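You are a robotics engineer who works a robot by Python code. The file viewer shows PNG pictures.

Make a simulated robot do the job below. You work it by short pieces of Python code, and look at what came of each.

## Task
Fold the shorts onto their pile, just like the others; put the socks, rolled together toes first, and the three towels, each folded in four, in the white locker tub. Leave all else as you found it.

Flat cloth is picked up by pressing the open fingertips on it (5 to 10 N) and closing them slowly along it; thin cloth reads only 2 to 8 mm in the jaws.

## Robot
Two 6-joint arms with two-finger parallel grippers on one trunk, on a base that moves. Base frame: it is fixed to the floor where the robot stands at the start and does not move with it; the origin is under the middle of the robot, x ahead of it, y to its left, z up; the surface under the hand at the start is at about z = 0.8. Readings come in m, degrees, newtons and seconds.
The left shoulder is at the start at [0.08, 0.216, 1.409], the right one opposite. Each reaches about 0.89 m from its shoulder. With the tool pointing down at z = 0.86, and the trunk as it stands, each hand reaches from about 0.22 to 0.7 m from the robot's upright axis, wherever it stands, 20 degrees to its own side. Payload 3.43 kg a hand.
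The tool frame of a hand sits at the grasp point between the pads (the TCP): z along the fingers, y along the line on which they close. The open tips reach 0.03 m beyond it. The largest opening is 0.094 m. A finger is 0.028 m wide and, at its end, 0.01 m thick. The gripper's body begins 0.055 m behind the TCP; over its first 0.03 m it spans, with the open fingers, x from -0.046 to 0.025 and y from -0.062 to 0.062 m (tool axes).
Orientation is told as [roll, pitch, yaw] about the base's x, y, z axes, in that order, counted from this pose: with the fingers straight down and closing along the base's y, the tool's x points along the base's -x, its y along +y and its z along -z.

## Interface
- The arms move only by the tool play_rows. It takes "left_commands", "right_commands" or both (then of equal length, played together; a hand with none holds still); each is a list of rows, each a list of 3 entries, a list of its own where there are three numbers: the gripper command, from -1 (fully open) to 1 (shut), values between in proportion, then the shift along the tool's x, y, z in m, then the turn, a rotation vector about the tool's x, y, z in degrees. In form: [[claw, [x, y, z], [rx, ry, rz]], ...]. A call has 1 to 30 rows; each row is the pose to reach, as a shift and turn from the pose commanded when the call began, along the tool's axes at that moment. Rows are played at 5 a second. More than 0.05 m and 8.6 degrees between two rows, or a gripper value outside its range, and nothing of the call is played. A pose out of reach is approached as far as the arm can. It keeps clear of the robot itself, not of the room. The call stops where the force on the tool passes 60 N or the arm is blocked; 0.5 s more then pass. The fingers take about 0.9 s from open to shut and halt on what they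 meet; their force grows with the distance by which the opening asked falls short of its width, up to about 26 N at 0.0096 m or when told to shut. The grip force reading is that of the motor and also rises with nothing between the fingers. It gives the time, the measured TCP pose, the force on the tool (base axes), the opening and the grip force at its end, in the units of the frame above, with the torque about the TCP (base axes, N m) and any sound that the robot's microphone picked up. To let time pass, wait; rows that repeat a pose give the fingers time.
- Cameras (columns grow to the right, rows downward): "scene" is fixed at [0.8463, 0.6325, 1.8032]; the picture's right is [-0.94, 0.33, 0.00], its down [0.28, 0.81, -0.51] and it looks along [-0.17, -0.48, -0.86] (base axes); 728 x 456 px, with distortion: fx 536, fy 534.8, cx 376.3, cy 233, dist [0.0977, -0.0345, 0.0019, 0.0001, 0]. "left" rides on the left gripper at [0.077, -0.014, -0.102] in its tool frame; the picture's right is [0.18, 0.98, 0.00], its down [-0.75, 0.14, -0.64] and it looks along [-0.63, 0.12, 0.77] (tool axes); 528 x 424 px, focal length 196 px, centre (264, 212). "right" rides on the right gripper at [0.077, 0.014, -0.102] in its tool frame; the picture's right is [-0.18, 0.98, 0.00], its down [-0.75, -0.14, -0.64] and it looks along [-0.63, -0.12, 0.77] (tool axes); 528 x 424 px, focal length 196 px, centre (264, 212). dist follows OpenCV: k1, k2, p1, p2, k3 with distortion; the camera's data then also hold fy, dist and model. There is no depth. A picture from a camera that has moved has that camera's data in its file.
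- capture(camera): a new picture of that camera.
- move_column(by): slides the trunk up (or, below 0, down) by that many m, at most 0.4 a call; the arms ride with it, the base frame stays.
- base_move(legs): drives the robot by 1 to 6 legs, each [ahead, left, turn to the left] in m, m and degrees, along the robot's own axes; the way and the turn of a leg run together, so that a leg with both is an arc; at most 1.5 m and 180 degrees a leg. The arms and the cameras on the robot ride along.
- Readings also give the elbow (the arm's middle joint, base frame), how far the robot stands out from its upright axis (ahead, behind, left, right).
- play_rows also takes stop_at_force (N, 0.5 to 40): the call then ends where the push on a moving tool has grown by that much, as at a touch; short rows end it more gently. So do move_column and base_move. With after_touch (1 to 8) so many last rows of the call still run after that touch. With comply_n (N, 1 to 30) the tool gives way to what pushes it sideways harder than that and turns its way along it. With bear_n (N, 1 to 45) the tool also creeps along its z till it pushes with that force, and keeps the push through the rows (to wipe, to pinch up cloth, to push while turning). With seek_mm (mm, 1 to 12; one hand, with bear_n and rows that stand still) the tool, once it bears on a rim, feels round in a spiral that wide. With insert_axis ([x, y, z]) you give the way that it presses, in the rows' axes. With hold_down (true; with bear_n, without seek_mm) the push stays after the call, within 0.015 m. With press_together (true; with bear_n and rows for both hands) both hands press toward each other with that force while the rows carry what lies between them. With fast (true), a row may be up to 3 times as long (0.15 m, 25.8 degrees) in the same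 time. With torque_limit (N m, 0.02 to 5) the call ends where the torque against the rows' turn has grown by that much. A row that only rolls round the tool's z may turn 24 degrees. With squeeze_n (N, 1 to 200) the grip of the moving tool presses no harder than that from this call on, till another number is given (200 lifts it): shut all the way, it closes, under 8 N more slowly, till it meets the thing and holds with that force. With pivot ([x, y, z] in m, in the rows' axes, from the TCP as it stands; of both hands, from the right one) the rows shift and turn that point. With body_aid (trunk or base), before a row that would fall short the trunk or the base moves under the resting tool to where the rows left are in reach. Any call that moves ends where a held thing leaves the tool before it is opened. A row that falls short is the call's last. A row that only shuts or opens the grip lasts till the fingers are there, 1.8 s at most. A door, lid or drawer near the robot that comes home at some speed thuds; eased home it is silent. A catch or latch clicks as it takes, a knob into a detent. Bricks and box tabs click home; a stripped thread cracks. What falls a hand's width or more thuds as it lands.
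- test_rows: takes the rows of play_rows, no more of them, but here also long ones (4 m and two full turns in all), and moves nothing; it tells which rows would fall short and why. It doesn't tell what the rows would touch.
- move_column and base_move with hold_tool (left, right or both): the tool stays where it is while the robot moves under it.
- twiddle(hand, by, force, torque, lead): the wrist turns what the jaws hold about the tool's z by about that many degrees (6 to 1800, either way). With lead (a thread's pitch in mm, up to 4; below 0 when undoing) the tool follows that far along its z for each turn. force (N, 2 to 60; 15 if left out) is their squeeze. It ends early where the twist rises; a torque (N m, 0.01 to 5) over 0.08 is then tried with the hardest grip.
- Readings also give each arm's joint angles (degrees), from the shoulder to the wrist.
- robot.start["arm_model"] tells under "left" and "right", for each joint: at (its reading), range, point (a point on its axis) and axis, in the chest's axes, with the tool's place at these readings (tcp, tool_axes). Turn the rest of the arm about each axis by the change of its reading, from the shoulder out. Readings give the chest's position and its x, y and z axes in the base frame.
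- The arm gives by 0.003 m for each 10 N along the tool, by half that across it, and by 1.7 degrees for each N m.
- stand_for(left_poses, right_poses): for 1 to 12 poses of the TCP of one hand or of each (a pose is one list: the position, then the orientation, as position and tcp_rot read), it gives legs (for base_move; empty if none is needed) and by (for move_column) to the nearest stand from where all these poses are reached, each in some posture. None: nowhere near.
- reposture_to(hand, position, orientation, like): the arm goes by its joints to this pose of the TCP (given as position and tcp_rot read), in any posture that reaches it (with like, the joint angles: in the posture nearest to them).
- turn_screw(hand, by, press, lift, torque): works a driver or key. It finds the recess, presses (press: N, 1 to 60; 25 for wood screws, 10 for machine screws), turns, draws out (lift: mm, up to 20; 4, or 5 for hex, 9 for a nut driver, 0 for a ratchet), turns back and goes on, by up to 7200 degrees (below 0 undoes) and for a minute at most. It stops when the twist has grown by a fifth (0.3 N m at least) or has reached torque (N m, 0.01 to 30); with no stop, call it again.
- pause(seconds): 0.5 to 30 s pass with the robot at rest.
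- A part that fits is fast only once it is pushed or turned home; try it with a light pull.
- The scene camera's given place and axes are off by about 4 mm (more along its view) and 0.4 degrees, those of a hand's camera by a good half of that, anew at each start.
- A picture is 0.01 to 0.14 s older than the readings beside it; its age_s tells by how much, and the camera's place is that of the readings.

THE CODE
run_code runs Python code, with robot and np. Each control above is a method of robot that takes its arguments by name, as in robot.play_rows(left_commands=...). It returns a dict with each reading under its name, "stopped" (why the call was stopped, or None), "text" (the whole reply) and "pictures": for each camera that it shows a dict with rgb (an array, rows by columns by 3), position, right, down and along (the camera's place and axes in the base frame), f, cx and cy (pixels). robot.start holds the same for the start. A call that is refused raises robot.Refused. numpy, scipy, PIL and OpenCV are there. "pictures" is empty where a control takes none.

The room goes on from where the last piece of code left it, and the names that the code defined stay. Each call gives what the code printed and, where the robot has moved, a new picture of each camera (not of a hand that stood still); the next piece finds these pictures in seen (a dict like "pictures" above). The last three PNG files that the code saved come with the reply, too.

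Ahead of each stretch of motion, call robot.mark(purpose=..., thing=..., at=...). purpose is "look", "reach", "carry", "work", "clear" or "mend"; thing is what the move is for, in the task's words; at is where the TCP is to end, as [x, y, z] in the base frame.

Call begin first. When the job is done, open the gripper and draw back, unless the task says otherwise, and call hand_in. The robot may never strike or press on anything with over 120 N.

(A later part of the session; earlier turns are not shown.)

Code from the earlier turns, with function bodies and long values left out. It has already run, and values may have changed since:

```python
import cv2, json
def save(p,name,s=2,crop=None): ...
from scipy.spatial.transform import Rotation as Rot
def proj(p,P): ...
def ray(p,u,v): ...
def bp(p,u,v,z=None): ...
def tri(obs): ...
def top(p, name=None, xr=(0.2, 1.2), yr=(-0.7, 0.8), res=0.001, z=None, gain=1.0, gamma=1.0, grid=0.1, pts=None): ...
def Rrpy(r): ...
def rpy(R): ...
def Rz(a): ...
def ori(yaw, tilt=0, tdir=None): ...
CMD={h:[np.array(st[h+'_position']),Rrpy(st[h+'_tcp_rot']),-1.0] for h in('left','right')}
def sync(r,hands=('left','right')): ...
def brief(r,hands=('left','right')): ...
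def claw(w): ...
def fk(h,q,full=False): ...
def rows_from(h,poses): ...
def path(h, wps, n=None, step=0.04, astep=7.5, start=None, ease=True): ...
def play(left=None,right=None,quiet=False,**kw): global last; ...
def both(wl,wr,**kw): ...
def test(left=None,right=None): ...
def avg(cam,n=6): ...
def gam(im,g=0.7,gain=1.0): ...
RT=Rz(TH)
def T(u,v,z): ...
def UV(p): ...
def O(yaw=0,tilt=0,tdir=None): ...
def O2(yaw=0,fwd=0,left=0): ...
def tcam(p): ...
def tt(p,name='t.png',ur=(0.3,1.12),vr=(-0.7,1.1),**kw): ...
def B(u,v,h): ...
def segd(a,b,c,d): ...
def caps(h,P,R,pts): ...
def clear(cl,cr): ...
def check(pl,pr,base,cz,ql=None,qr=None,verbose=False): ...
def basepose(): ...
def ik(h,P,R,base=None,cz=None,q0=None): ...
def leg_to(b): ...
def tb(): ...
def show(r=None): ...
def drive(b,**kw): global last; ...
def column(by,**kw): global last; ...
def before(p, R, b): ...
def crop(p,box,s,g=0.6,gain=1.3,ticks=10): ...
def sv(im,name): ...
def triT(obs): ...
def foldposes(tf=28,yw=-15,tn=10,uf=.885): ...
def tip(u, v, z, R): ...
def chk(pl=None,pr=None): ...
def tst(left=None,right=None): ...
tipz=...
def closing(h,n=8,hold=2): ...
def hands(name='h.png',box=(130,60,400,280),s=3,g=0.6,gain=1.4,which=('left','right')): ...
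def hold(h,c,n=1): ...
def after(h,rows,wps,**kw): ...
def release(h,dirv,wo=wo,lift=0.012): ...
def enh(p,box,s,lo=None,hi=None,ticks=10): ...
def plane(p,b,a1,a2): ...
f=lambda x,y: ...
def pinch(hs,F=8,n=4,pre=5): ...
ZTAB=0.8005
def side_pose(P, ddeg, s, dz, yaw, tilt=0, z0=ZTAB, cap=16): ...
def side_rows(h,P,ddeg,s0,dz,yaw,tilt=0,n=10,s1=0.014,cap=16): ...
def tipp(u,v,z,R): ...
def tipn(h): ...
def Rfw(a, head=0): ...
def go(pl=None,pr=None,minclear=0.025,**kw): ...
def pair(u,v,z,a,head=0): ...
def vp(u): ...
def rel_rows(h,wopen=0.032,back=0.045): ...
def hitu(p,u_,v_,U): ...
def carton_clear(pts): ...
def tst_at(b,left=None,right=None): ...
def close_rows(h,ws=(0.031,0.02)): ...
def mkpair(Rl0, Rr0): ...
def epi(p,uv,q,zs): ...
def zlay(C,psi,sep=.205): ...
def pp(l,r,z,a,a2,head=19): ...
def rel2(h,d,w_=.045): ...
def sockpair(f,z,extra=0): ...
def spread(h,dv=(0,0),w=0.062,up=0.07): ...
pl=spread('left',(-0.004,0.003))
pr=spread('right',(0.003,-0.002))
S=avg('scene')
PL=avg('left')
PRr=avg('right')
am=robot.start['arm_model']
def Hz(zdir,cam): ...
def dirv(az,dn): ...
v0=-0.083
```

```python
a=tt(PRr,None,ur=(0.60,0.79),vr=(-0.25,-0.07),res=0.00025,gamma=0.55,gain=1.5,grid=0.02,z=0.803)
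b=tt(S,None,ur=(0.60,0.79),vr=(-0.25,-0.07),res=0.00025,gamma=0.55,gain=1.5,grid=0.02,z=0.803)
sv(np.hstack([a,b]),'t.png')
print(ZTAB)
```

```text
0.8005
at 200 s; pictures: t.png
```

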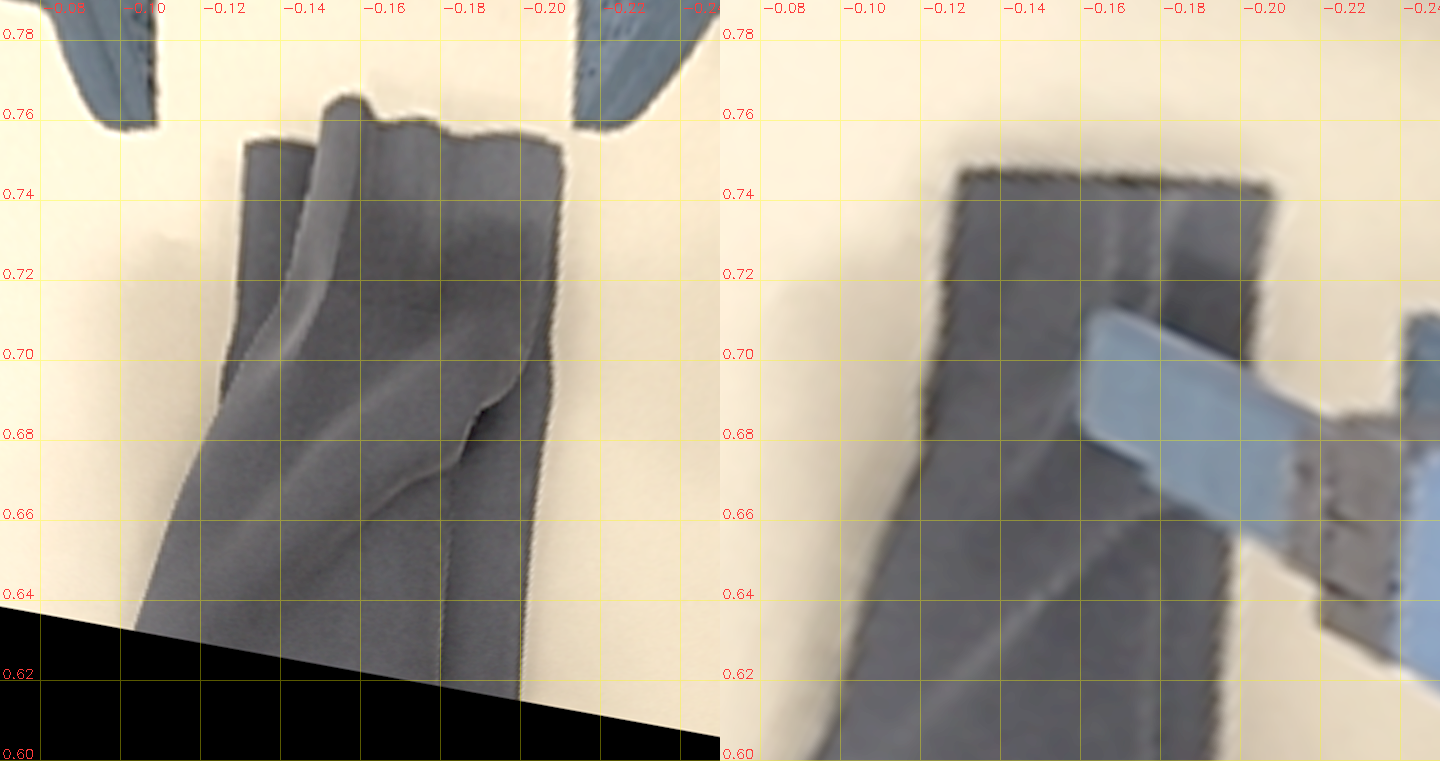

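```python
Pc=(0.731,-0.167);s0=0.052
pp,Rp=side_pose(Pc,90,s0,0.003,178,0,z0=ZTAB+0.004)
Rm=O(90,4,0)
pr=path('right',[(T(0.722,-0.172,0.905),Rm,claw(.058)),(pp+[0,0,0.025],Rot.from_rotvec([0,0,-np.radians(8)]).as_matrix()@Rp,claw(s0)),(pp,Rp,claw(s0))],astep=8.2)
RL0=Hz(dirv(-90,15),(0,0,1))
pl=path('left',[(T(0.50,0.10,0.96),O(-60,45,-75),claw(.065)),(tipp(0.56,0.13,0.93,RL0),RL0,claw(.07))],n=len(pr))
print(len(pr),tst(pl,pr));o=chk(pl,pr)
print(ik('right',pp,Rp,q0=[-16,27,0,71,0,-90,-160])[:2], ik('left',*pl[-1][:2],q0=[0,0,0,90,70,-90,90])[:2])
seq=[CMD['left']]+pl
print(max(np.degrees(Rot.from_matrix(a[1].T@b[1]).magnitude()) for a,b in zip(seq,seq[1:])))
RR1=Hz(dirv(90,20),(1,0,-0.3))
for u,v,z in((0.56,-0.10,1.27),(0.58,-0.10,1.30),(0.62,-0.1,1.3)):
    print(ik('right',tipp(u,v,z,RR1),RR1,q0=[0,20,0,120,75,-100,-130])[:2])
```

```text
26 left hand would fall short: row 10, 11, 12, 13, 14, 15, 16, 17, 18, 19, 20, 21, 22, 23, 24, 25, 26 (row 10: joint 5 at its end (1 is at the shoulder); short by 0.005 m and 5.0 degrees; the last pose is in reach with the trunk moved by 0.05 m; with body_aid the robot looks for a place from which the rows are in reach)
rows 26 ik err L/R 34.9 0.0 min clear 0.179 at 0
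(array([ -10.1,   36.9,    0. ,   41.4,    3. ,  -77.8, -168.8]), 0.0) (array([  31.4,   12.5,    0. ,   70.8,   69.4, -115. ,   74. ]), 12.0)
8.835026206480876
(array([   3. ,   24.1,    0. ,  126. ,   82.5, -108.9, -106. ]), 0.0)
(array([   2.9,   30.2,    0. ,  122.6,   83.3, -109.1, -103.1]), 0.0)
(array([   2.6,   34.1,    0. ,  114.2,   81.5, -108.4, -107.9]), 0.0)
at 200 s; pictures: scene
```

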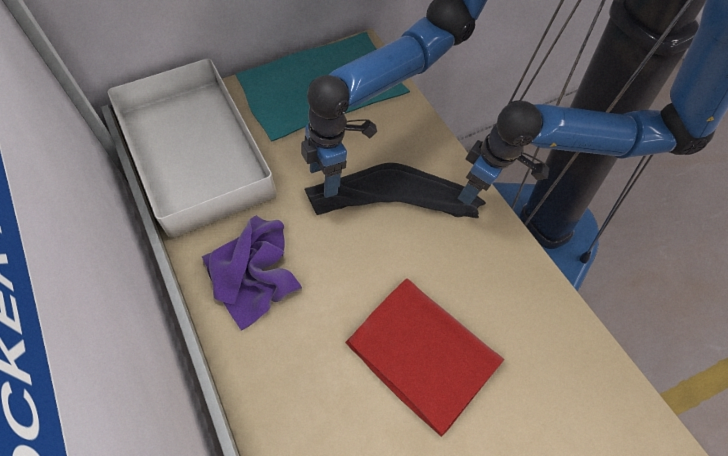

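```python
def rollz(R,a): return R@Rot.from_euler('z',a,degrees=True).as_matrix()
def sim_orbit(M,azL=-85,dnL=0,azR=80,dnR=10,share=0.0,r0=0.2,r1=0.05,wend=410,lag0=55):
    m=dirv(azL,dnL);e3=np.array([0,0,1.]);e3=e3-m*(e3@m);e3/=np.linalg.norm(e3);e1=np.cross(e3,m)
    RLe=rollz(Hz(m,(0,0,1)),280)
    ql=[0,10,0,110,80,-90,-160];qr=[0,20,0,120,80,-100,-160]
    for w in np.arange(0,wend+1,41):
        r=r0+(r1-r0)*w/wend;d=e3*np.cos(np.radians(w))+e1*np.sin(np.radians(w))
        Mt=np.array(M)-d*r*share;Pt=Mt+d*r-m*0.01
        nat=lag0+w/wend*(320)
        ex=-(e3*np.cos(np.radians(nat))+e1*np.sin(np.radians(nat)))
        RR=Hz(dirv(azR,dnR),-ex)
        pL=tipp(*Mt,RLe);pR=tipp(*Pt,RR)
        ql,el,ptl=ik('left',pL,RLe,q0=ql);qr,er,ptr=ik('right',pR,RR,q0=qr)
        print(w,Pt.round(2),el,ql,er,qr,round(clear(caps('left',pL,RLe,ptl),caps('right',pR,RR,ptr)),3))
np.set_printoptions(suppress=True,linewidth=200)
sim_orbit((0.58,-0.11,1.13))
sim_orbit((0.58,-0.11,1.13),share=.5)
```

```text
0 [ 0.58 -0.1   1.33] 0.0 [  -0.9    3.6    0.   107.6   87.8  -84.2 -168.7] 0.0 [   4.4   25.1    0.   130.6   81.   -96.9 -151.6] 0.145
41 [ 0.7  -0.09  1.27] 0.0 [  -0.9    3.6    0.   107.6   87.8  -84.2 -168.7] 0.0 [   1.9   30.8    0.   103.1   77.4  -91.4 -141.3] 0.127
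82 [ 0.75 -0.09  1.15] 0.0 [  -0.9    3.6    0.   107.6   87.8  -84.2 -168.7] 0.0 [   1.3   29.3    0.    82.4   77.5  -86.  -129.7] 0.096
123 [ 0.71 -0.09  1.05] 0.0 [  -0.9    3.6    0.   107.6   87.8  -84.2 -168.7] 0.0 [   1.8   20.3    0.    77.1   79.   -83.5 -110.4] 0.076
164 [ 0.62 -0.1   1.  ] 0.0 [  -0.9    3.6    0.   107.6   87.8  -84.2 -168.7] 0.0 [  3.4   5.3   0.   88.6  79.5 -84.5 -82.1] 0.072
205 [ 0.53 -0.1   1.02] 0.0 [  -0.9    3.6    0.   107.6   87.8  -84.2 -168.7] 0.0 [  6.1  -8.9   0.  107.8  79.5 -88.  -47. ] 0.075
246 [ 0.48 -0.11  1.09] 0.0 [  -0.9    3.6    0.   107.6   87.8  -84.2 -168.7] 0.0 [  8.2 -14.9   0.  125.4  80.1 -92.1  -5.1] 0.062
287 [ 0.49 -0.11  1.16] 0.0 [  -0.9    3.6    0.   107.6   87.8  -84.2 -168.7] 0.0 [  7.7  -8.7   0.  134.   80.7 -94.1  41.7] 0.048
328 [ 0.54 -0.1   1.2 ] 0.0 [  -0.9    3.6    0.   107.6   87.8  -84.2 -168.7] 0.0 [  5.7   2.5   0.  130.6  79.9 -93.9  83.1] 0.033
369 [ 0.59 -0.1   1.19] 0.0 [  -0.9    3.6    0.   107.6   87.8  -84.2 -168.7] 0.0 [  4.1   9.4   0.  120.9  78.8 -92.2 113.7] 0.017
410 [ 0.62 -0.1   1.16] 0.0 [  -0.9    3.6    0.   107.6   87.8  -84.2 -168.7] 0.0 [  3.5  10.7   0.  112.5  78.2 -90.3 138.3] 0.0
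0 [ 0.58 -0.1   1.23] 36.1 [  -1.4    1.1    0.    98.8   83.2  -83.3 -172. ] 0.0 [   4.4   11.7    0.   125.8   79.3  -93.8 -169.7] 0.145
41 [ 0.64 -0.09  1.2 ] 21.0 [  -2.4   -7.2    0.   110.5   85.   -83.1 -172. ] 0.0 [   3.    16.7    0.   111.6   78.   -91.  -146.9] 0.127
82 [ 0.66 -0.09  1.14] 0.0 [  -2.8   -9.9    0.   119.6   87.3  -82.5 -170. ] 0.0 [   2.5   16.     0.   101.1   77.8  -88.2 -124.7] 0.096
123 [ 0.64 -0.09  1.09] 0.0 [  -2.3   -4.     0.   124.1   86.2  -83.5 -159.6] 0.0 [  2.9  10.7   0.   98.4  78.3 -86.9 -99.2] 0.076
164 [ 0.6  -0.1   1.06] 0.0 [  -1.3    4.6    0.   119.3   86.3  -84.6 -155.9] 0.0 [  3.9   3.    0.  103.5  78.7 -87.3 -69.8] 0.072
205 [ 0.55 -0.1   1.07] 0.0 [  -0.5   10.5    0.   109.6   87.1  -85.  -159.8] 0.0 [  5.2  -3.7   0.  112.8  79.1 -89.  -36.7] 0.075
246 [ 0.53 -0.1   1.11] 0.0 [  -0.2   12.2    0.   100.8   87.9  -85.  -166.9] 0.0 [  6.   -5.9   0.  121.4  79.4 -91.    0.2] 0.062
287 [ 0.53 -0.1   1.14] 2.3 [  -0.3   10.1    0.    97.3   88.   -84.7 -172. ] 0.0 [  5.8  -2.8   0.  125.3  79.5 -92.1  39.2] 0.048
328 [ 0.56 -0.1   1.16] 8.5 [  -0.6    5.8    0.   100.3   87.1  -84.4 -172. ] 0.0 [  5.    2.4   0.  123.5  79.1 -92.1  76.1] 0.033
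369 [ 0.58 -0.1   1.16] 5.6 [  -1.     1.8    0.   104.8   87.3  -84.1 -172. ] 0.0 [  4.3   6.    0.  118.7  78.7 -91.2 108.1] 0.017
410 [ 0.6  -0.1   1.15] 0.0 [  -1.3    0.1    0.   108.7   87.9  -83.8 -171.1] 0.0 [  3.9   6.8   0.  114.4  78.4 -90.3 136.3] 0.0
at 200 s; pictures: none, as the robot has not moved
```

```python
RL0=Hz(dirv(-62,20),(0,0,1))
pr=path('right',[(T(0.722,-0.172,0.905),Rm,claw(.058)),(pp+[0,0,0.025],Rot.from_rotvec([0,0,-np.radians(8)]).as_matrix()@Rp,claw(s0)),(pp,Rp,claw(s0))],astep=8.2)
pl=path('left',[(tipp(0.56,0.085,0.93,RL0),RL0,claw(.075))],n=len(pr))
seq=[CMD['left']]+pl
print(max(np.degrees(Rot.from_matrix(a[1].T@b[1]).magnitude()) for a,b in zip(seq,seq[1:])))
robot.mark(purpose='reach',thing='socks',at=list(pp))
r=go(pl,pr)
if r:
    PRr=avg('right');PL=avg('left')
    sv(np.hstack([crop(PL,(100,0,430,260),2.5,.6,1.4,0),crop(PRr,(170,90,390,263),3.757,.6,1.4,0)[:650]]),'h.png');print(tipz('right'))
```

```text
8.227331903899476
rows 26 ik err L/R 1.0 0.0 min clear 0.16 at 0
t 206.1 stopped: None base [0.1196, -0.0672, 7.8] chest [0.1199, -0.067, 1.4088]
  left [0.5246, 0.1883, 0.9364] [0.1, 70.2, 126.7] F [-0.5, 1.0, -1.2] open 0.0751 gf 0.0 q [29.7, -8.0, 0.0, 97.6, 70.2, -90.9, 89.4]
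  right [0.751, -0.0879, 0.8334] [-3.2, -0.2, -173.8] F [-0.8, -0.1, 3.8] open 0.0534 gf 0.1 q [-10.0, 37.2, 0.0, 40.4, 3.3, -77.1, -169.0]
  > left joints allow a turn about the tool's z of: [260.0, -80.0]
  > right joints allow a turn about the tool's z of: [340.0, 0.0]
  > stops so far: 1
base(table) [ 0.109 -0.084 -0.254] cz 1.4088 | left uvz [0.5462 0.1111 0.9364] open 0.0751 | right uvz [ 0.7306 -0.1948  0.8334] open 0.0534
[ 0.7306 -0.1931  0.8034]
at 206 s; pictures: scene, right, left, h.png
```

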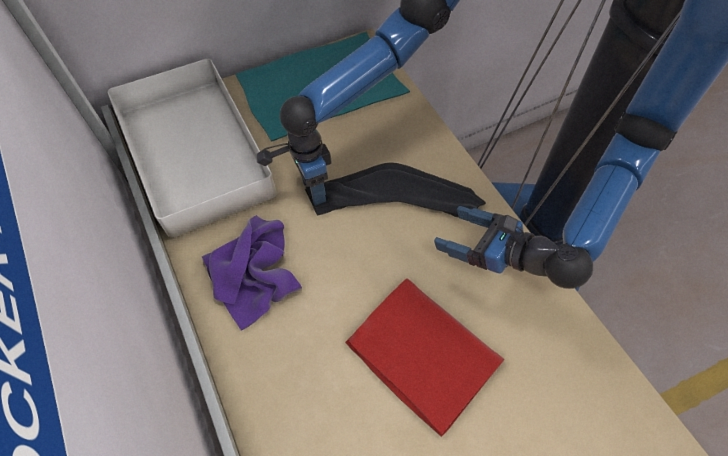

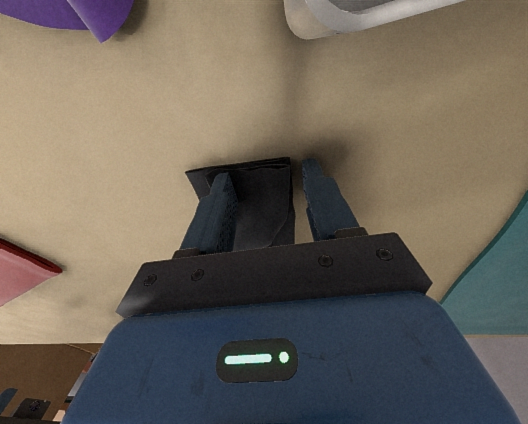

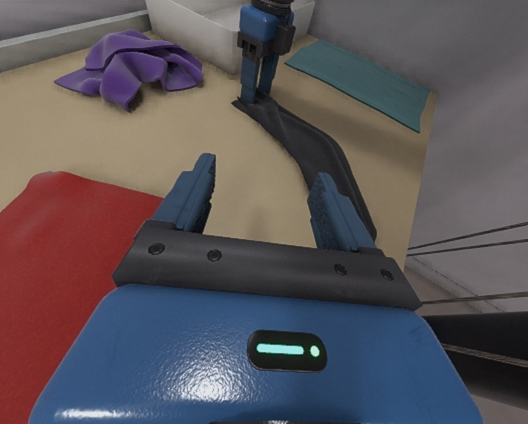

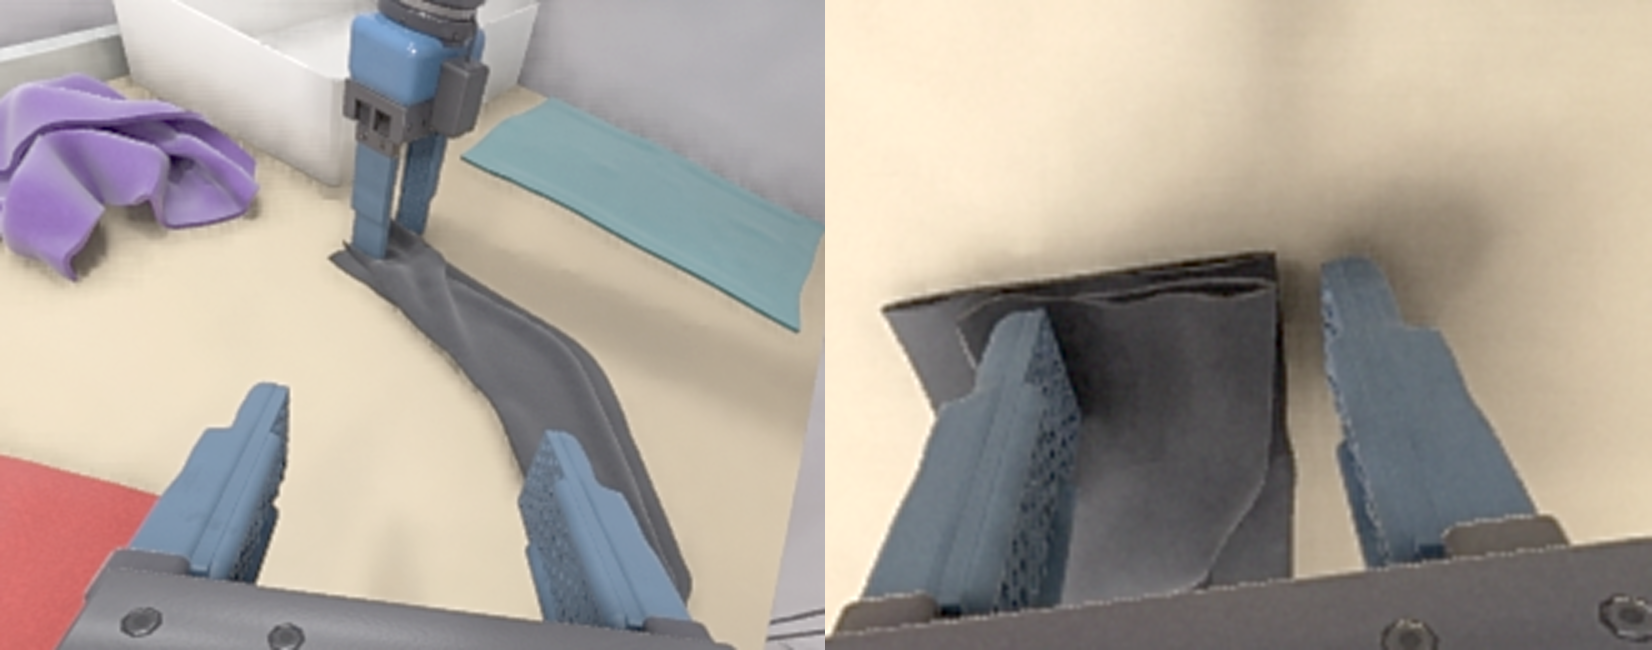

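```python
p1,R1=side_pose(Pc,90,s0,0.0045,175,0,z0=ZTAB)
rows0=[(p1,R1,claw(s0))]*5
robot.mark(purpose='reach',thing='socks',at=list(p1))
print(tst(None,rows0))
play(None,rows0,bear_n=7);print(tipz('right'))
rows=side_rows('right',Pc,90,s0,0.0045,175,n=8)
t=tst(None,rows);print(t[:200])
if 'every row' in t:
    play(None,rows,bear_n=7,squeeze_n=20);show();print(tipz('right'))
    PRr=avg('right');PL=avg('left')
    sv(np.hstack([crop(PL,(180,40,345,170),5,.6,1.4,0),crop(PRr,(190,110,355,240),5,.6,1.4,0)]),'h.png')
```

```text
every row is in reach
t 207.2 stopped: None base [0.1196, -0.0671, 7.8] chest [0.1193, -0.0669, 1.4088]
  right [0.7517, -0.088, 0.8324] [-4.6, -0.3, -176.5] F [-1.3, 0.9, 7.3] open 0.0534 gf 0.1 q [-9.5, 37.3, 0.0, 39.9, 4.7, -76.5, -167.1]
  > right joints allow a turn about the tool's z of: [340.0, 0.0]
  > stops so far: 1
[ 0.7313 -0.1925  0.8024]
every row is in reach
t 209.6 stopped: None base [0.1196, -0.0672, 7.8] chest [0.1197, -0.0673, 1.4088]
  right [0.7489, -0.0743, 0.8323] [-16.0, -1.4, -176.7] F [-0.6, -0.7, 6.6] open 0.006 gf 21.6 q [-6.8, 36.7, 0.0, 39.7, 16.5, -75.0, -172.5]
  > right joints allow a turn about the tool's z of: [340.0, 0.0]
  > stops so far: 1
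base(table) [ 0.109 -0.084 -0.254] cz 1.4088 | left uvz [0.546  0.1108 0.9367] open 0.0751 | right uvz [ 0.7305 -0.181   0.8323] open 0.006
[ 0.7305 -0.1727  0.8032]
at 210 s; pictures: scene, right, h.png
```

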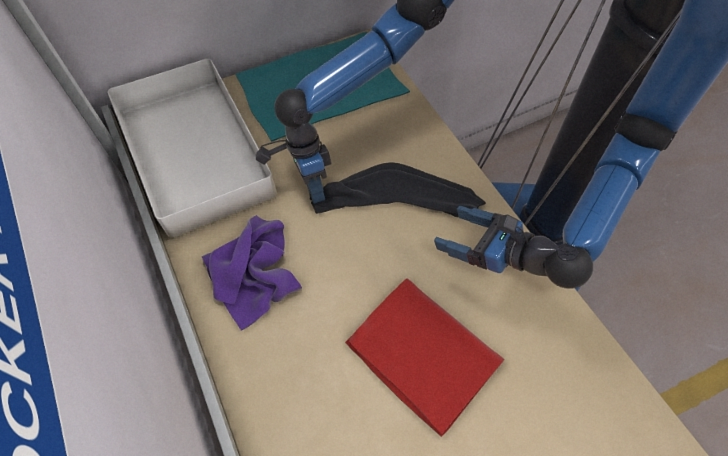

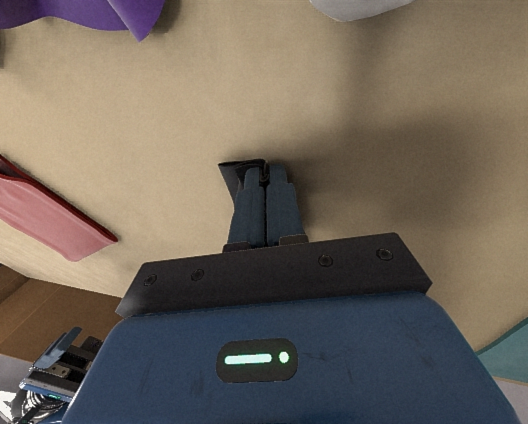

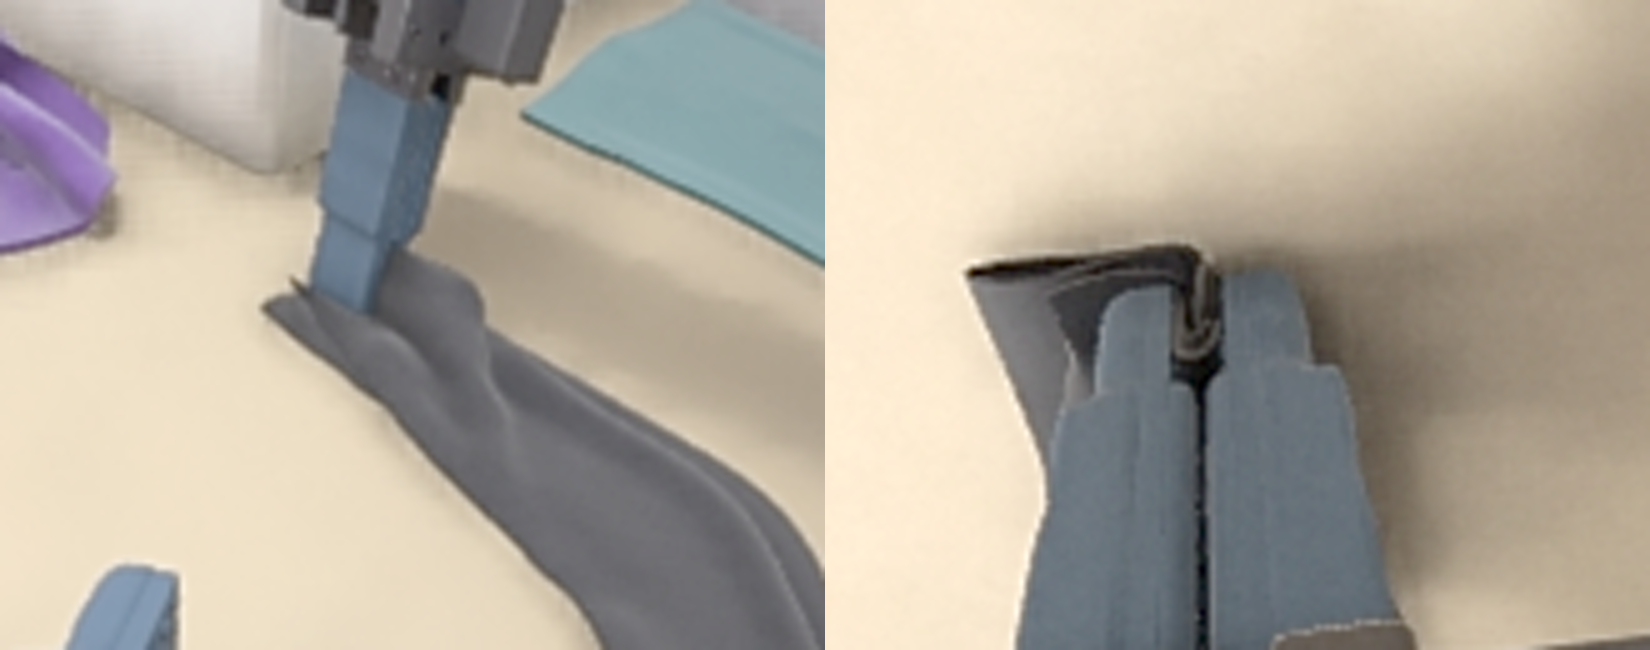

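```python
Ra=Hz(dirv(82,62),(1,-0.05,-0.25));Rb=Hz(dirv(80,35),(1,0,-0.35));RR1=Hz(dirv(80,12),(1,0,-0.25))
pr=path('right',[(tipp(0.705,-0.165,0.89,Ra),Ra,1),(tipp(0.64,-0.145,1.06,Rb),Rb,1),(tipp(0.595,-0.13,1.20,RR1),RR1,1),(tipp(0.59,-0.125,1.29,RR1),RR1,1)],step=0.032)
robot.mark(purpose='work',thing='socks',at=list(pr[-1][0]))
r=go(None,pr)
if r:
    S=avg('scene');PL=avg('left');PRr=avg('right')
    sv(np.hstack([crop(PL,(100,0,430,260),2.5,.6,1.4,20),crop(S,(300,60,520,233),3.757,.6,1.4,20)[:650]]),'h.png')
```

```text
rows 16 ik err L/R 0.0 0.0 min clear 0.233 at 6
t 213.4 stopped: None base [0.1196, -0.0671, 7.8] chest [0.1205, -0.0669, 1.4088]
  right [0.6009, -0.0694, 1.2939] [-77.8, -11.8, 175.8] F [-1.1, 1.1, 0.1] open 0.0058 gf 21.6 q [8.1, 21.5, 0.0, 126.9, 82.4, -99.3, -110.0]
  > right joints allow a turn about the tool's z of: [280.0, -60.0]
  > stops so far: 1
base(table) [ 0.11  -0.083 -0.254] cz 1.4088 | left uvz [0.5466 0.111  0.9363] open 0.0751 | right uvz [ 0.5847 -0.1549  1.2939] open 0.0058
at 216 s; pictures: scene, right, h.png
```

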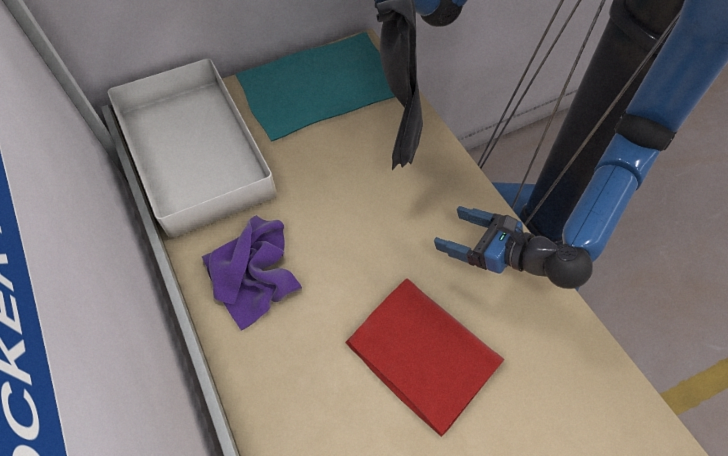

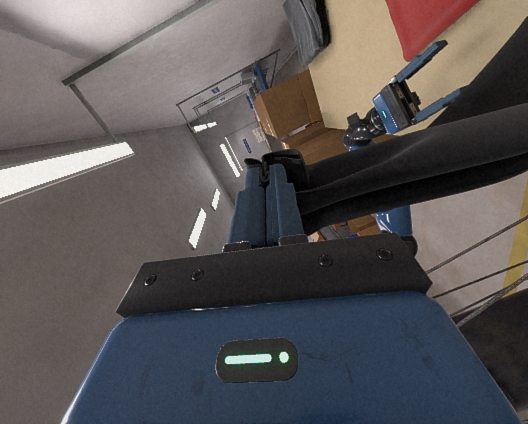

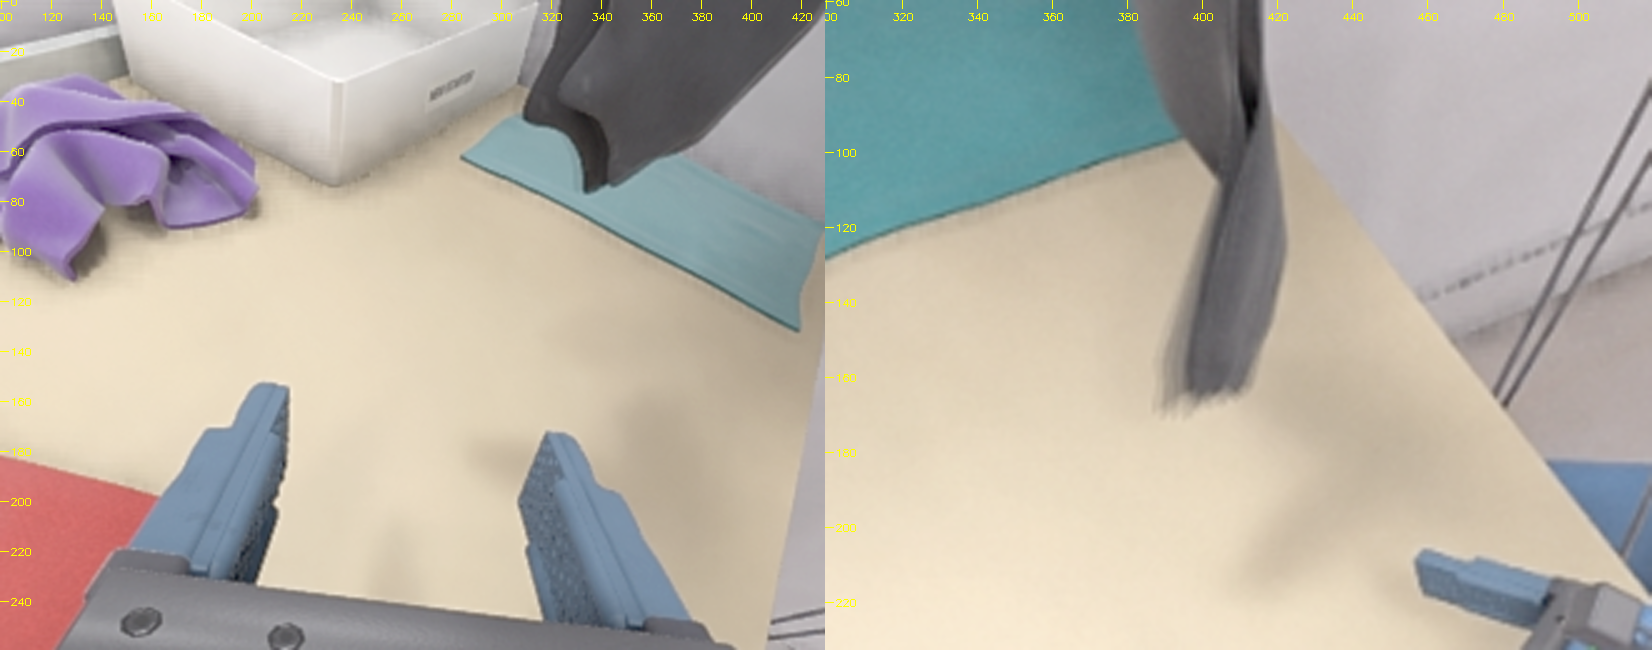

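```python
S=avg('scene');PL=avg('left')
sv(np.hstack([crop(PL,(290,0,440,100),6,.6,1.4,10),crop(S,(370,80,450,180),6,.6,1.4,10)]),'h.png')
sv(crop(S,(330,0,480,190),5,.5,1.5,10),'s.png')
```

```text
at 216 s; pictures: h.png, s.png
```

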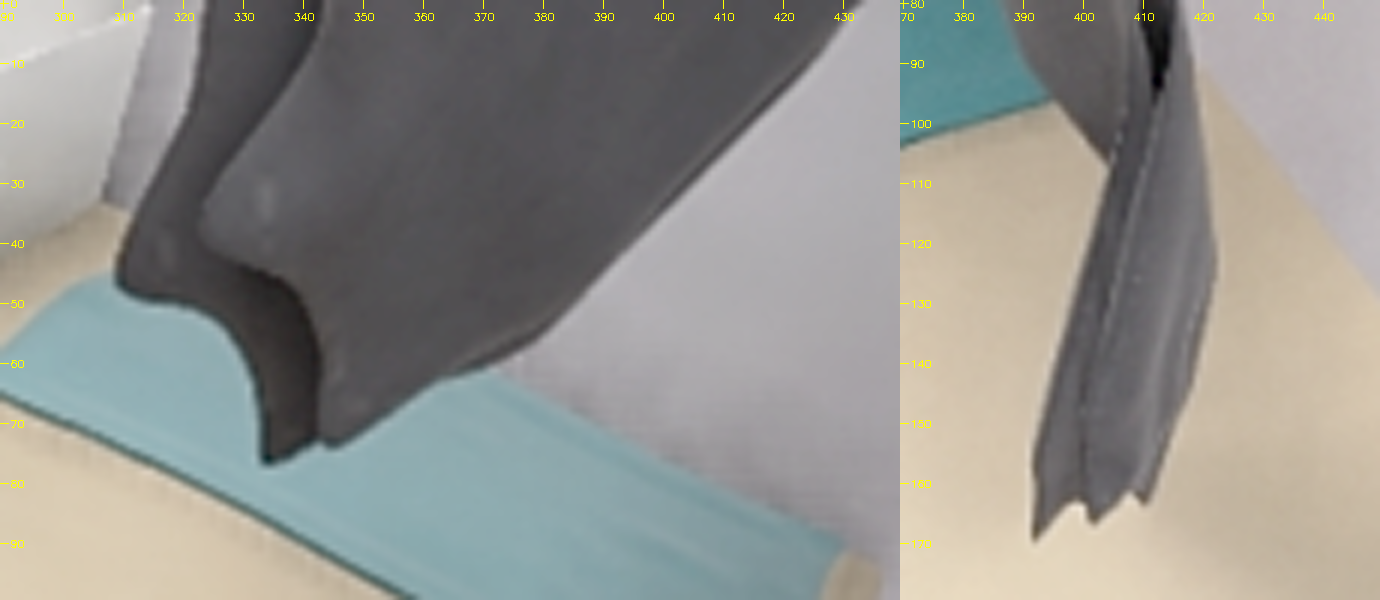

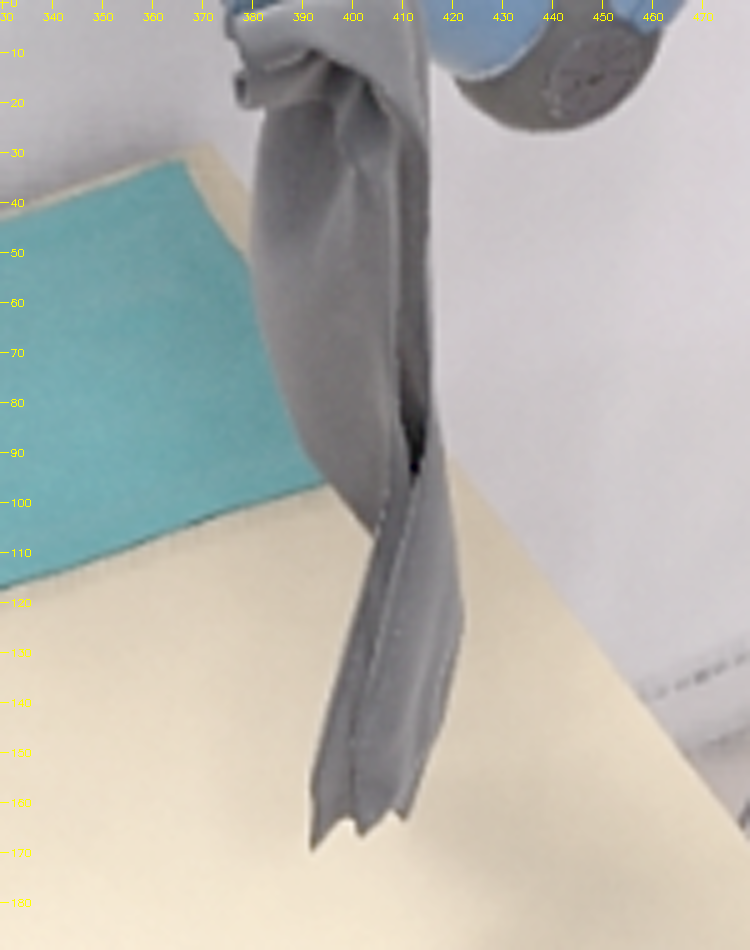

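```python
LP={'farU':(309.5,47),'nearU':(323,37),'farL':(334,76),'nearL':(344,73),'wide':(379,56)}
SP={'A':(392,169.5),'B':(401.5,166.5),'C':(410,163),'D':(417,145),'E':(422,123)}
for a,x in LP.items():
    for b,y in SP.items(): print(a,b,*triT([(PL,*x),(S,*y)]))
```

```text
farU A [ 0.6025 -0.055   0.9656] [0.0005, 0.0005]
farU B [ 0.5925 -0.0415  0.9748] [0.0062, 0.0062]
farU C [ 0.5835 -0.0305  0.9832] [0.0127, 0.0127]
farU D [ 0.5722 -0.0394  0.9943] [0.0308, 0.0308]
farU E [ 0.5622 -0.0539  1.0068] [0.0513, 0.0513]
nearU A [ 0.5986 -0.0554  0.9723] [0.0072, 0.0072]
nearU B [ 0.5889 -0.0427  0.9804] [0.0001, 0.0001]
nearU C [ 0.5802 -0.0325  0.9879] [0.0068, 0.0068]
nearU D [ 0.5689 -0.0437  0.9977] [0.0248, 0.0248]
nearU E [ 0.5587 -0.0609  1.0087] [0.045, 0.045]
farL A [ 0.5812 -0.0816  0.9361] [0.0104, 0.0104]
farL B [ 0.5723 -0.0671  0.9466] [0.0028, 0.0028]
farL C [ 0.5642 -0.0554  0.9562] [0.0045, 0.0045]
farL D [ 0.552  -0.0682  0.9651] [0.0232, 0.0232]
farL E [ 0.5405 -0.0876  0.9749] [0.0443, 0.0443]
nearL A [ 0.577  -0.0821  0.9396] [0.0157, 0.0157]
nearL B [ 0.5683 -0.0685  0.9493] [0.0078, 0.0078]
nearL C [ 0.5603 -0.0575  0.9581] [0.0002, 0.0002]
nearL D [ 0.5477 -0.0726  0.9655] [0.0183, 0.0183]
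nearL E [ 0.5357 -0.0948  0.9737] [0.0392, 0.0392]
wide A [ 0.5674 -0.0727  0.9608] [0.0319, 0.0319]
wide B [ 0.559  -0.0625  0.9673] [0.0232, 0.0232]
wide C [ 0.5512 -0.0547  0.9734] [0.015, 0.015]
wide D [ 0.5372 -0.0764  0.9771] [0.0026, 0.0026]
wide E [ 0.523  -0.1068  0.981 ] [0.022, 0.022]
at 216 s; pictures: none, as the robot has not moved
```

```python
def cray(p,u,v):
    a=UV(bp(p,u,v,0.5))-UV(p['position']);a/=np.linalg.norm(a)
    if a@UV(p['along'])<0:a=-a
    return a
def line2(p1,a1,b1,p2,a2,b2):
    n1=np.cross(cray(p1,*a1),cray(p1,*b1));n2=np.cross(cray(p2,*a2),cray(p2,*b2));d=np.cross(n1,n2);d/=np.linalg.norm(d);return d*np.sign(d[2])
print('sole',line2(PL,(379,56),(432,0),S,(417,145),(422,123)).round(2))
print('instep',line2(PL,(323,35),(341,8),S,(401.5,166),(400,150)).round(2))
w_=np.array([0.560,-0.0575,0.958])-[0.589,-0.043,0.980];w_/=np.linalg.norm(w_)
f_=np.array([-0.08,-0.76,0.64]);f_-=w_*(f_@w_);f_/=np.linalg.norm(f_);n_=np.cross(w_,f_);n_*=np.sign(n_[0])
print(w_,f_,n_)
Ct=np.array([0.5806,-0.056,0.963])+0.032*f_
for t in(15,25,35,45):
    z=w_*np.cos(np.radians(t))+n_*np.sin(np.radians(t));R=Hz(z,f_)
    print(t,z.round(2),ik('left',T(*Ct)+R[:,2]*0.003,R,q0=[10,0,0,100,50,-100,100])[:2],ik('left',T(*Ct)-R[:,2]*0.08,R,q0=[10,0,0,100,50,-100,100])[:2])
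PRr=avg('right')
im=gam(PRr['rgb'],.5,1.5).copy()
for X in([0.589,-0.043,0.980],[0.560,-0.0575,0.958],Ct+f_*.05,Ct+f_*.1):
    x,y=proj(PRr,T(*X));print(x,y);cv2.circle(im,(int(x),int(y)),3,(255,0,0),1)
im2=gam(S['rgb'],.5,1.5).copy()
for k in(0,.03,.06,.09):
  for s in(-.04,.04):
    x,y=proj(S,T(*(Ct+f_*k+w_*s)));cv2.circle(im2,(int(round(float(x))),int(round(float(y)))),1,(255,0,0),1)
sv(np.hstack([cv2.resize(im,None,fx=2,fy=2),cv2.resize(im2[0:212,340:480],None,fx=4,fy=4)]),'h.png')
```

```text
sole [-0.31 -0.26  0.91]
instep [-0.18 -0.58  0.79]
[-0.74013074 -0.37006537 -0.5614785 ] [-0.09429729 -0.76959345  0.63153301] [ 0.66581867 -0.5203629  -0.53470361]
15 [-0.54 -0.49 -0.68] (array([ -12.5,   23.3,    0. ,   76. ,   46.5, -115. ,  102.9]), 32.0) (array([  -6.7,   28.8,    0. ,   74.7,   49.2, -115. ,  103. ]), 63.9)
25 [-0.39 -0.56 -0.73] (array([ -11.9,   19.6,    0. ,   85.6,   44.7, -115. ,  105.3]), 7.3) (array([  -5.5,   21.8,    0. ,   89.9,   48.8, -115. ,  106.6]), 44.9)
35 [-0.22 -0.6  -0.77] (array([ -11.6,   15.1,    0. ,   94.1,   42.5, -110. ,  106.7]), 0.0) (array([  -4.7,   16.9,    0. ,  100.8,   46.8, -115. ,  108.7]), 23.1)
45 [-0.05 -0.63 -0.78] (array([ -11.8,    9.7,    0. ,  101.7,   39.9, -102.1,  107.6]), 0.0) (array([  -4.4,   12.8,    0. ,  109.9,   44.1, -114.8,  110.3]), 0.0)
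524.486585017564 27.413152571562676
559.8663460285342 45.50430023891377
608.229316068112 35.93939992761369
660.0190663735805 48.39894484404812
at 216 s; pictures: h.png
```

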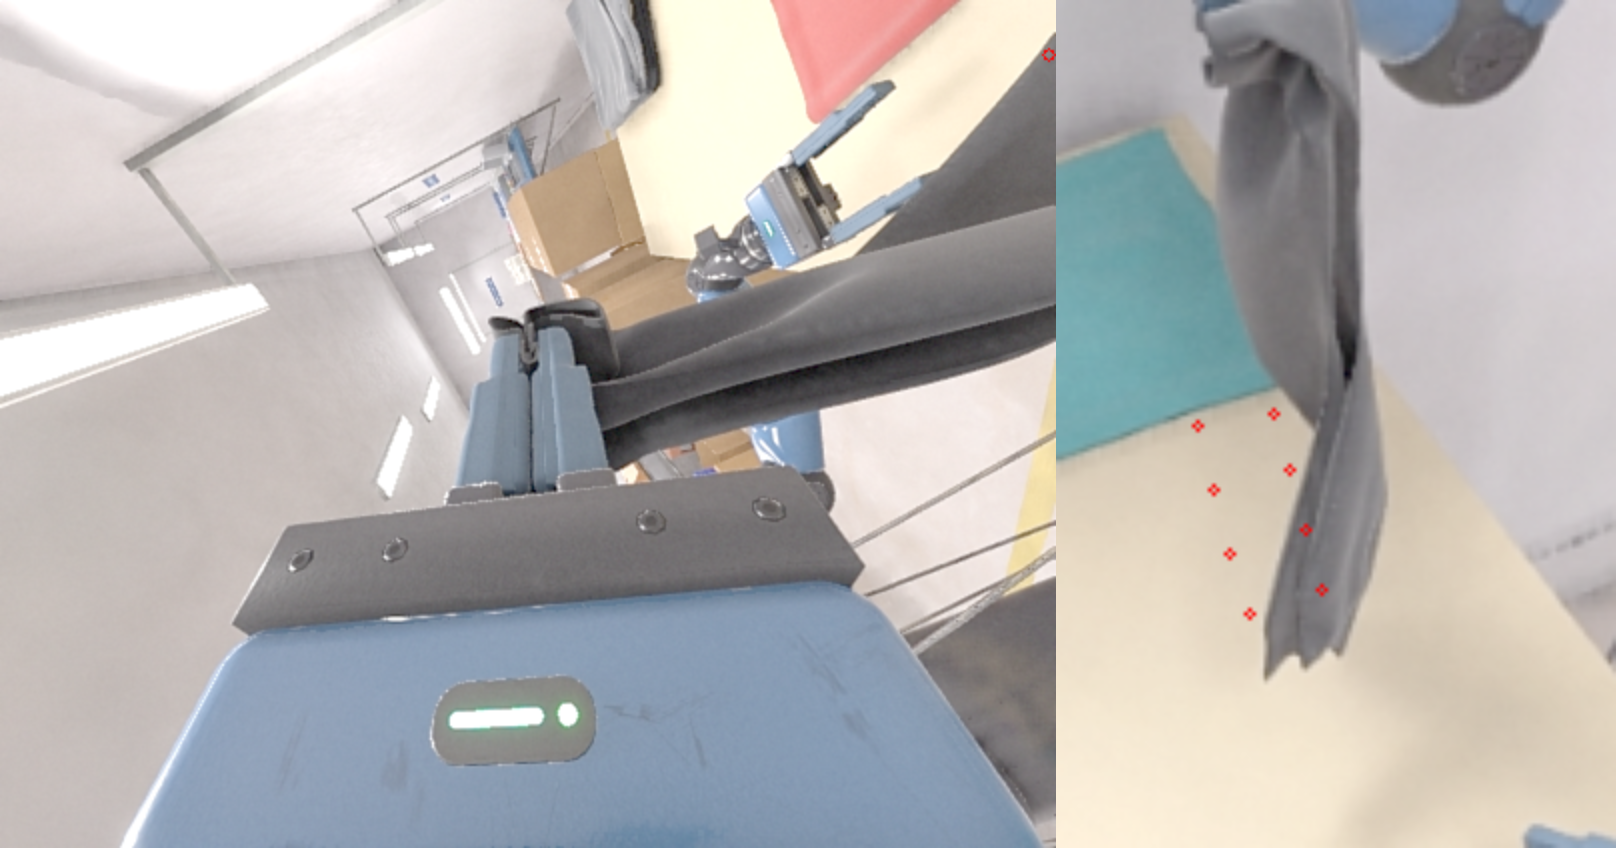

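```python
f_=np.array([-0.45,-0.33,0.80]);f_-=w_*(f_@w_);f_/=np.linalg.norm(f_);n_=np.cross(w_,f_);n_*=np.sign(n_[0])
RR2=Hz(dirv(112,6),(1,0.4,-0.25))
tR=np.array([0.59,-0.145,1.29])
print(ik('right',tipp(*tR,RR2),RR2)[:2])
M_=Rz(32);Ct=np.array([0.5806,-0.056,0.963])+0.032*f_
Cp=M_@(Ct-[0.59,-0.125,0])+[tR[0],tR[1],0];w2,f2,n2=M_@w_,M_@f_,M_@n_
print(Cp,w2,f2,n2)
for t in(10,20,30):
    z=w2*np.cos(np.radians(t))+n2*np.sin(np.radians(t));R=Hz(z,f2)
    print(t,z.round(2),ik('left',T(*Cp)+R[:,2]*0.003,R,q0=[10,0,0,100,50,-100,100])[:2],ik('left',T(*Cp)-R[:,2]*0.1,R,q0=[10,0,0,100,50,-100,100])[:2])
```

```text
(array([   7. ,   33.6,    0. ,   98.6,  106. , -115. , -122.7]), 1.9)
[ 0.53876589 -0.1083319   0.98935669] [-0.4315617  -0.70604277 -0.5614785 ] [-0.20931347 -0.5270618   0.8236466 ] [ 0.8774636  -0.47297934 -0.07967542]
10 [-0.27 -0.78 -0.57] (array([ -11.4,    9.4,    0. ,   95.6,   57.6, -104.7,   97. ]), 0.0) (array([  -0.2,   12.9,    0. ,  100.4,   62.3, -115. ,   99.2]), 12.3)
20 [-0.11 -0.83 -0.55] (array([-11. ,   3.9,   0. , 102.1,  56.5, -95.6,  97.4]), 0.0) (array([   2. ,    6.7,    0. ,  109.2,   61.7, -111.1,   99.7]), 0.0)
30 [ 0.06 -0.85 -0.53] (array([-11.4,  -1.7,   0. , 107.3,  55.1, -85.2,  97.3]), 0.0) (array([   3.5,   -1.6,    0. ,  117.3,   60.5, -102.3,   98.3]), 0.0)
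at 216 s; pictures: none, as the robot has not moved
```

```python
RR2=Hz(dirv(109,5),(1,0.4,-0.25))
z=w2*np.cos(np.radians(22))+n2*np.sin(np.radians(22));RL1=Hz(z,f2)
pl,pr=both([(T(*Cp)-RL1[:,2]*0.10,RL1,-1)],[(tipp(*tR,RR2),RR2,1)],astep=4,step=0.025)
robot.mark(purpose='reach',thing='socks',at=list(pl[-1][0]))
r=go(pl,pr)
if r:
    avg('scene',12);S=avg('scene',4);PL=avg('left',4)
    sv(np.hstack([crop(PL,(160,0,400,220),4,.6,1.4,10),crop(S,(370,20,480,196),5,.6,1.4,10)]),'h.png')
```

```text
rows 11 ik err L/R 0.0 0.0 min clear 0.168 at 10
t 218.2 stopped: None base [0.1196, -0.0672, 7.8] chest [0.1209, -0.0673, 1.4088]
  left [0.5439, 0.0545, 1.0408] [-14.1, 55.4, 76.7] F [-0.2, 1.1, 0.5] open 0.094 gf 0.0 q [2.6, 4.7, 0.0, 110.8, 61.3, -109.1, 98.9]
  right [0.619, -0.0868, 1.29] [-85.0, -12.7, -153.8] F [-0.8, 1.2, 1.8] open 0.0058 gf 20.7 q [7.8, 32.0, 0.0, 100.4, 105.4, -113.2, -122.9]
  > left joints allow a turn about the tool's z of: [270.0, -70.0]
  > right joints allow a turn about the tool's z of: [290.0, -50.0]
  > stops so far: 1
base(table) [ 0.11  -0.084 -0.254] cz 1.4088 | left uvz [ 0.5461 -0.0241  1.0408] open 0.094 | right uvz [ 0.6001 -0.1747  1.29  ] open 0.0058
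at 220 s; pictures: scene, right, left, h.png
```

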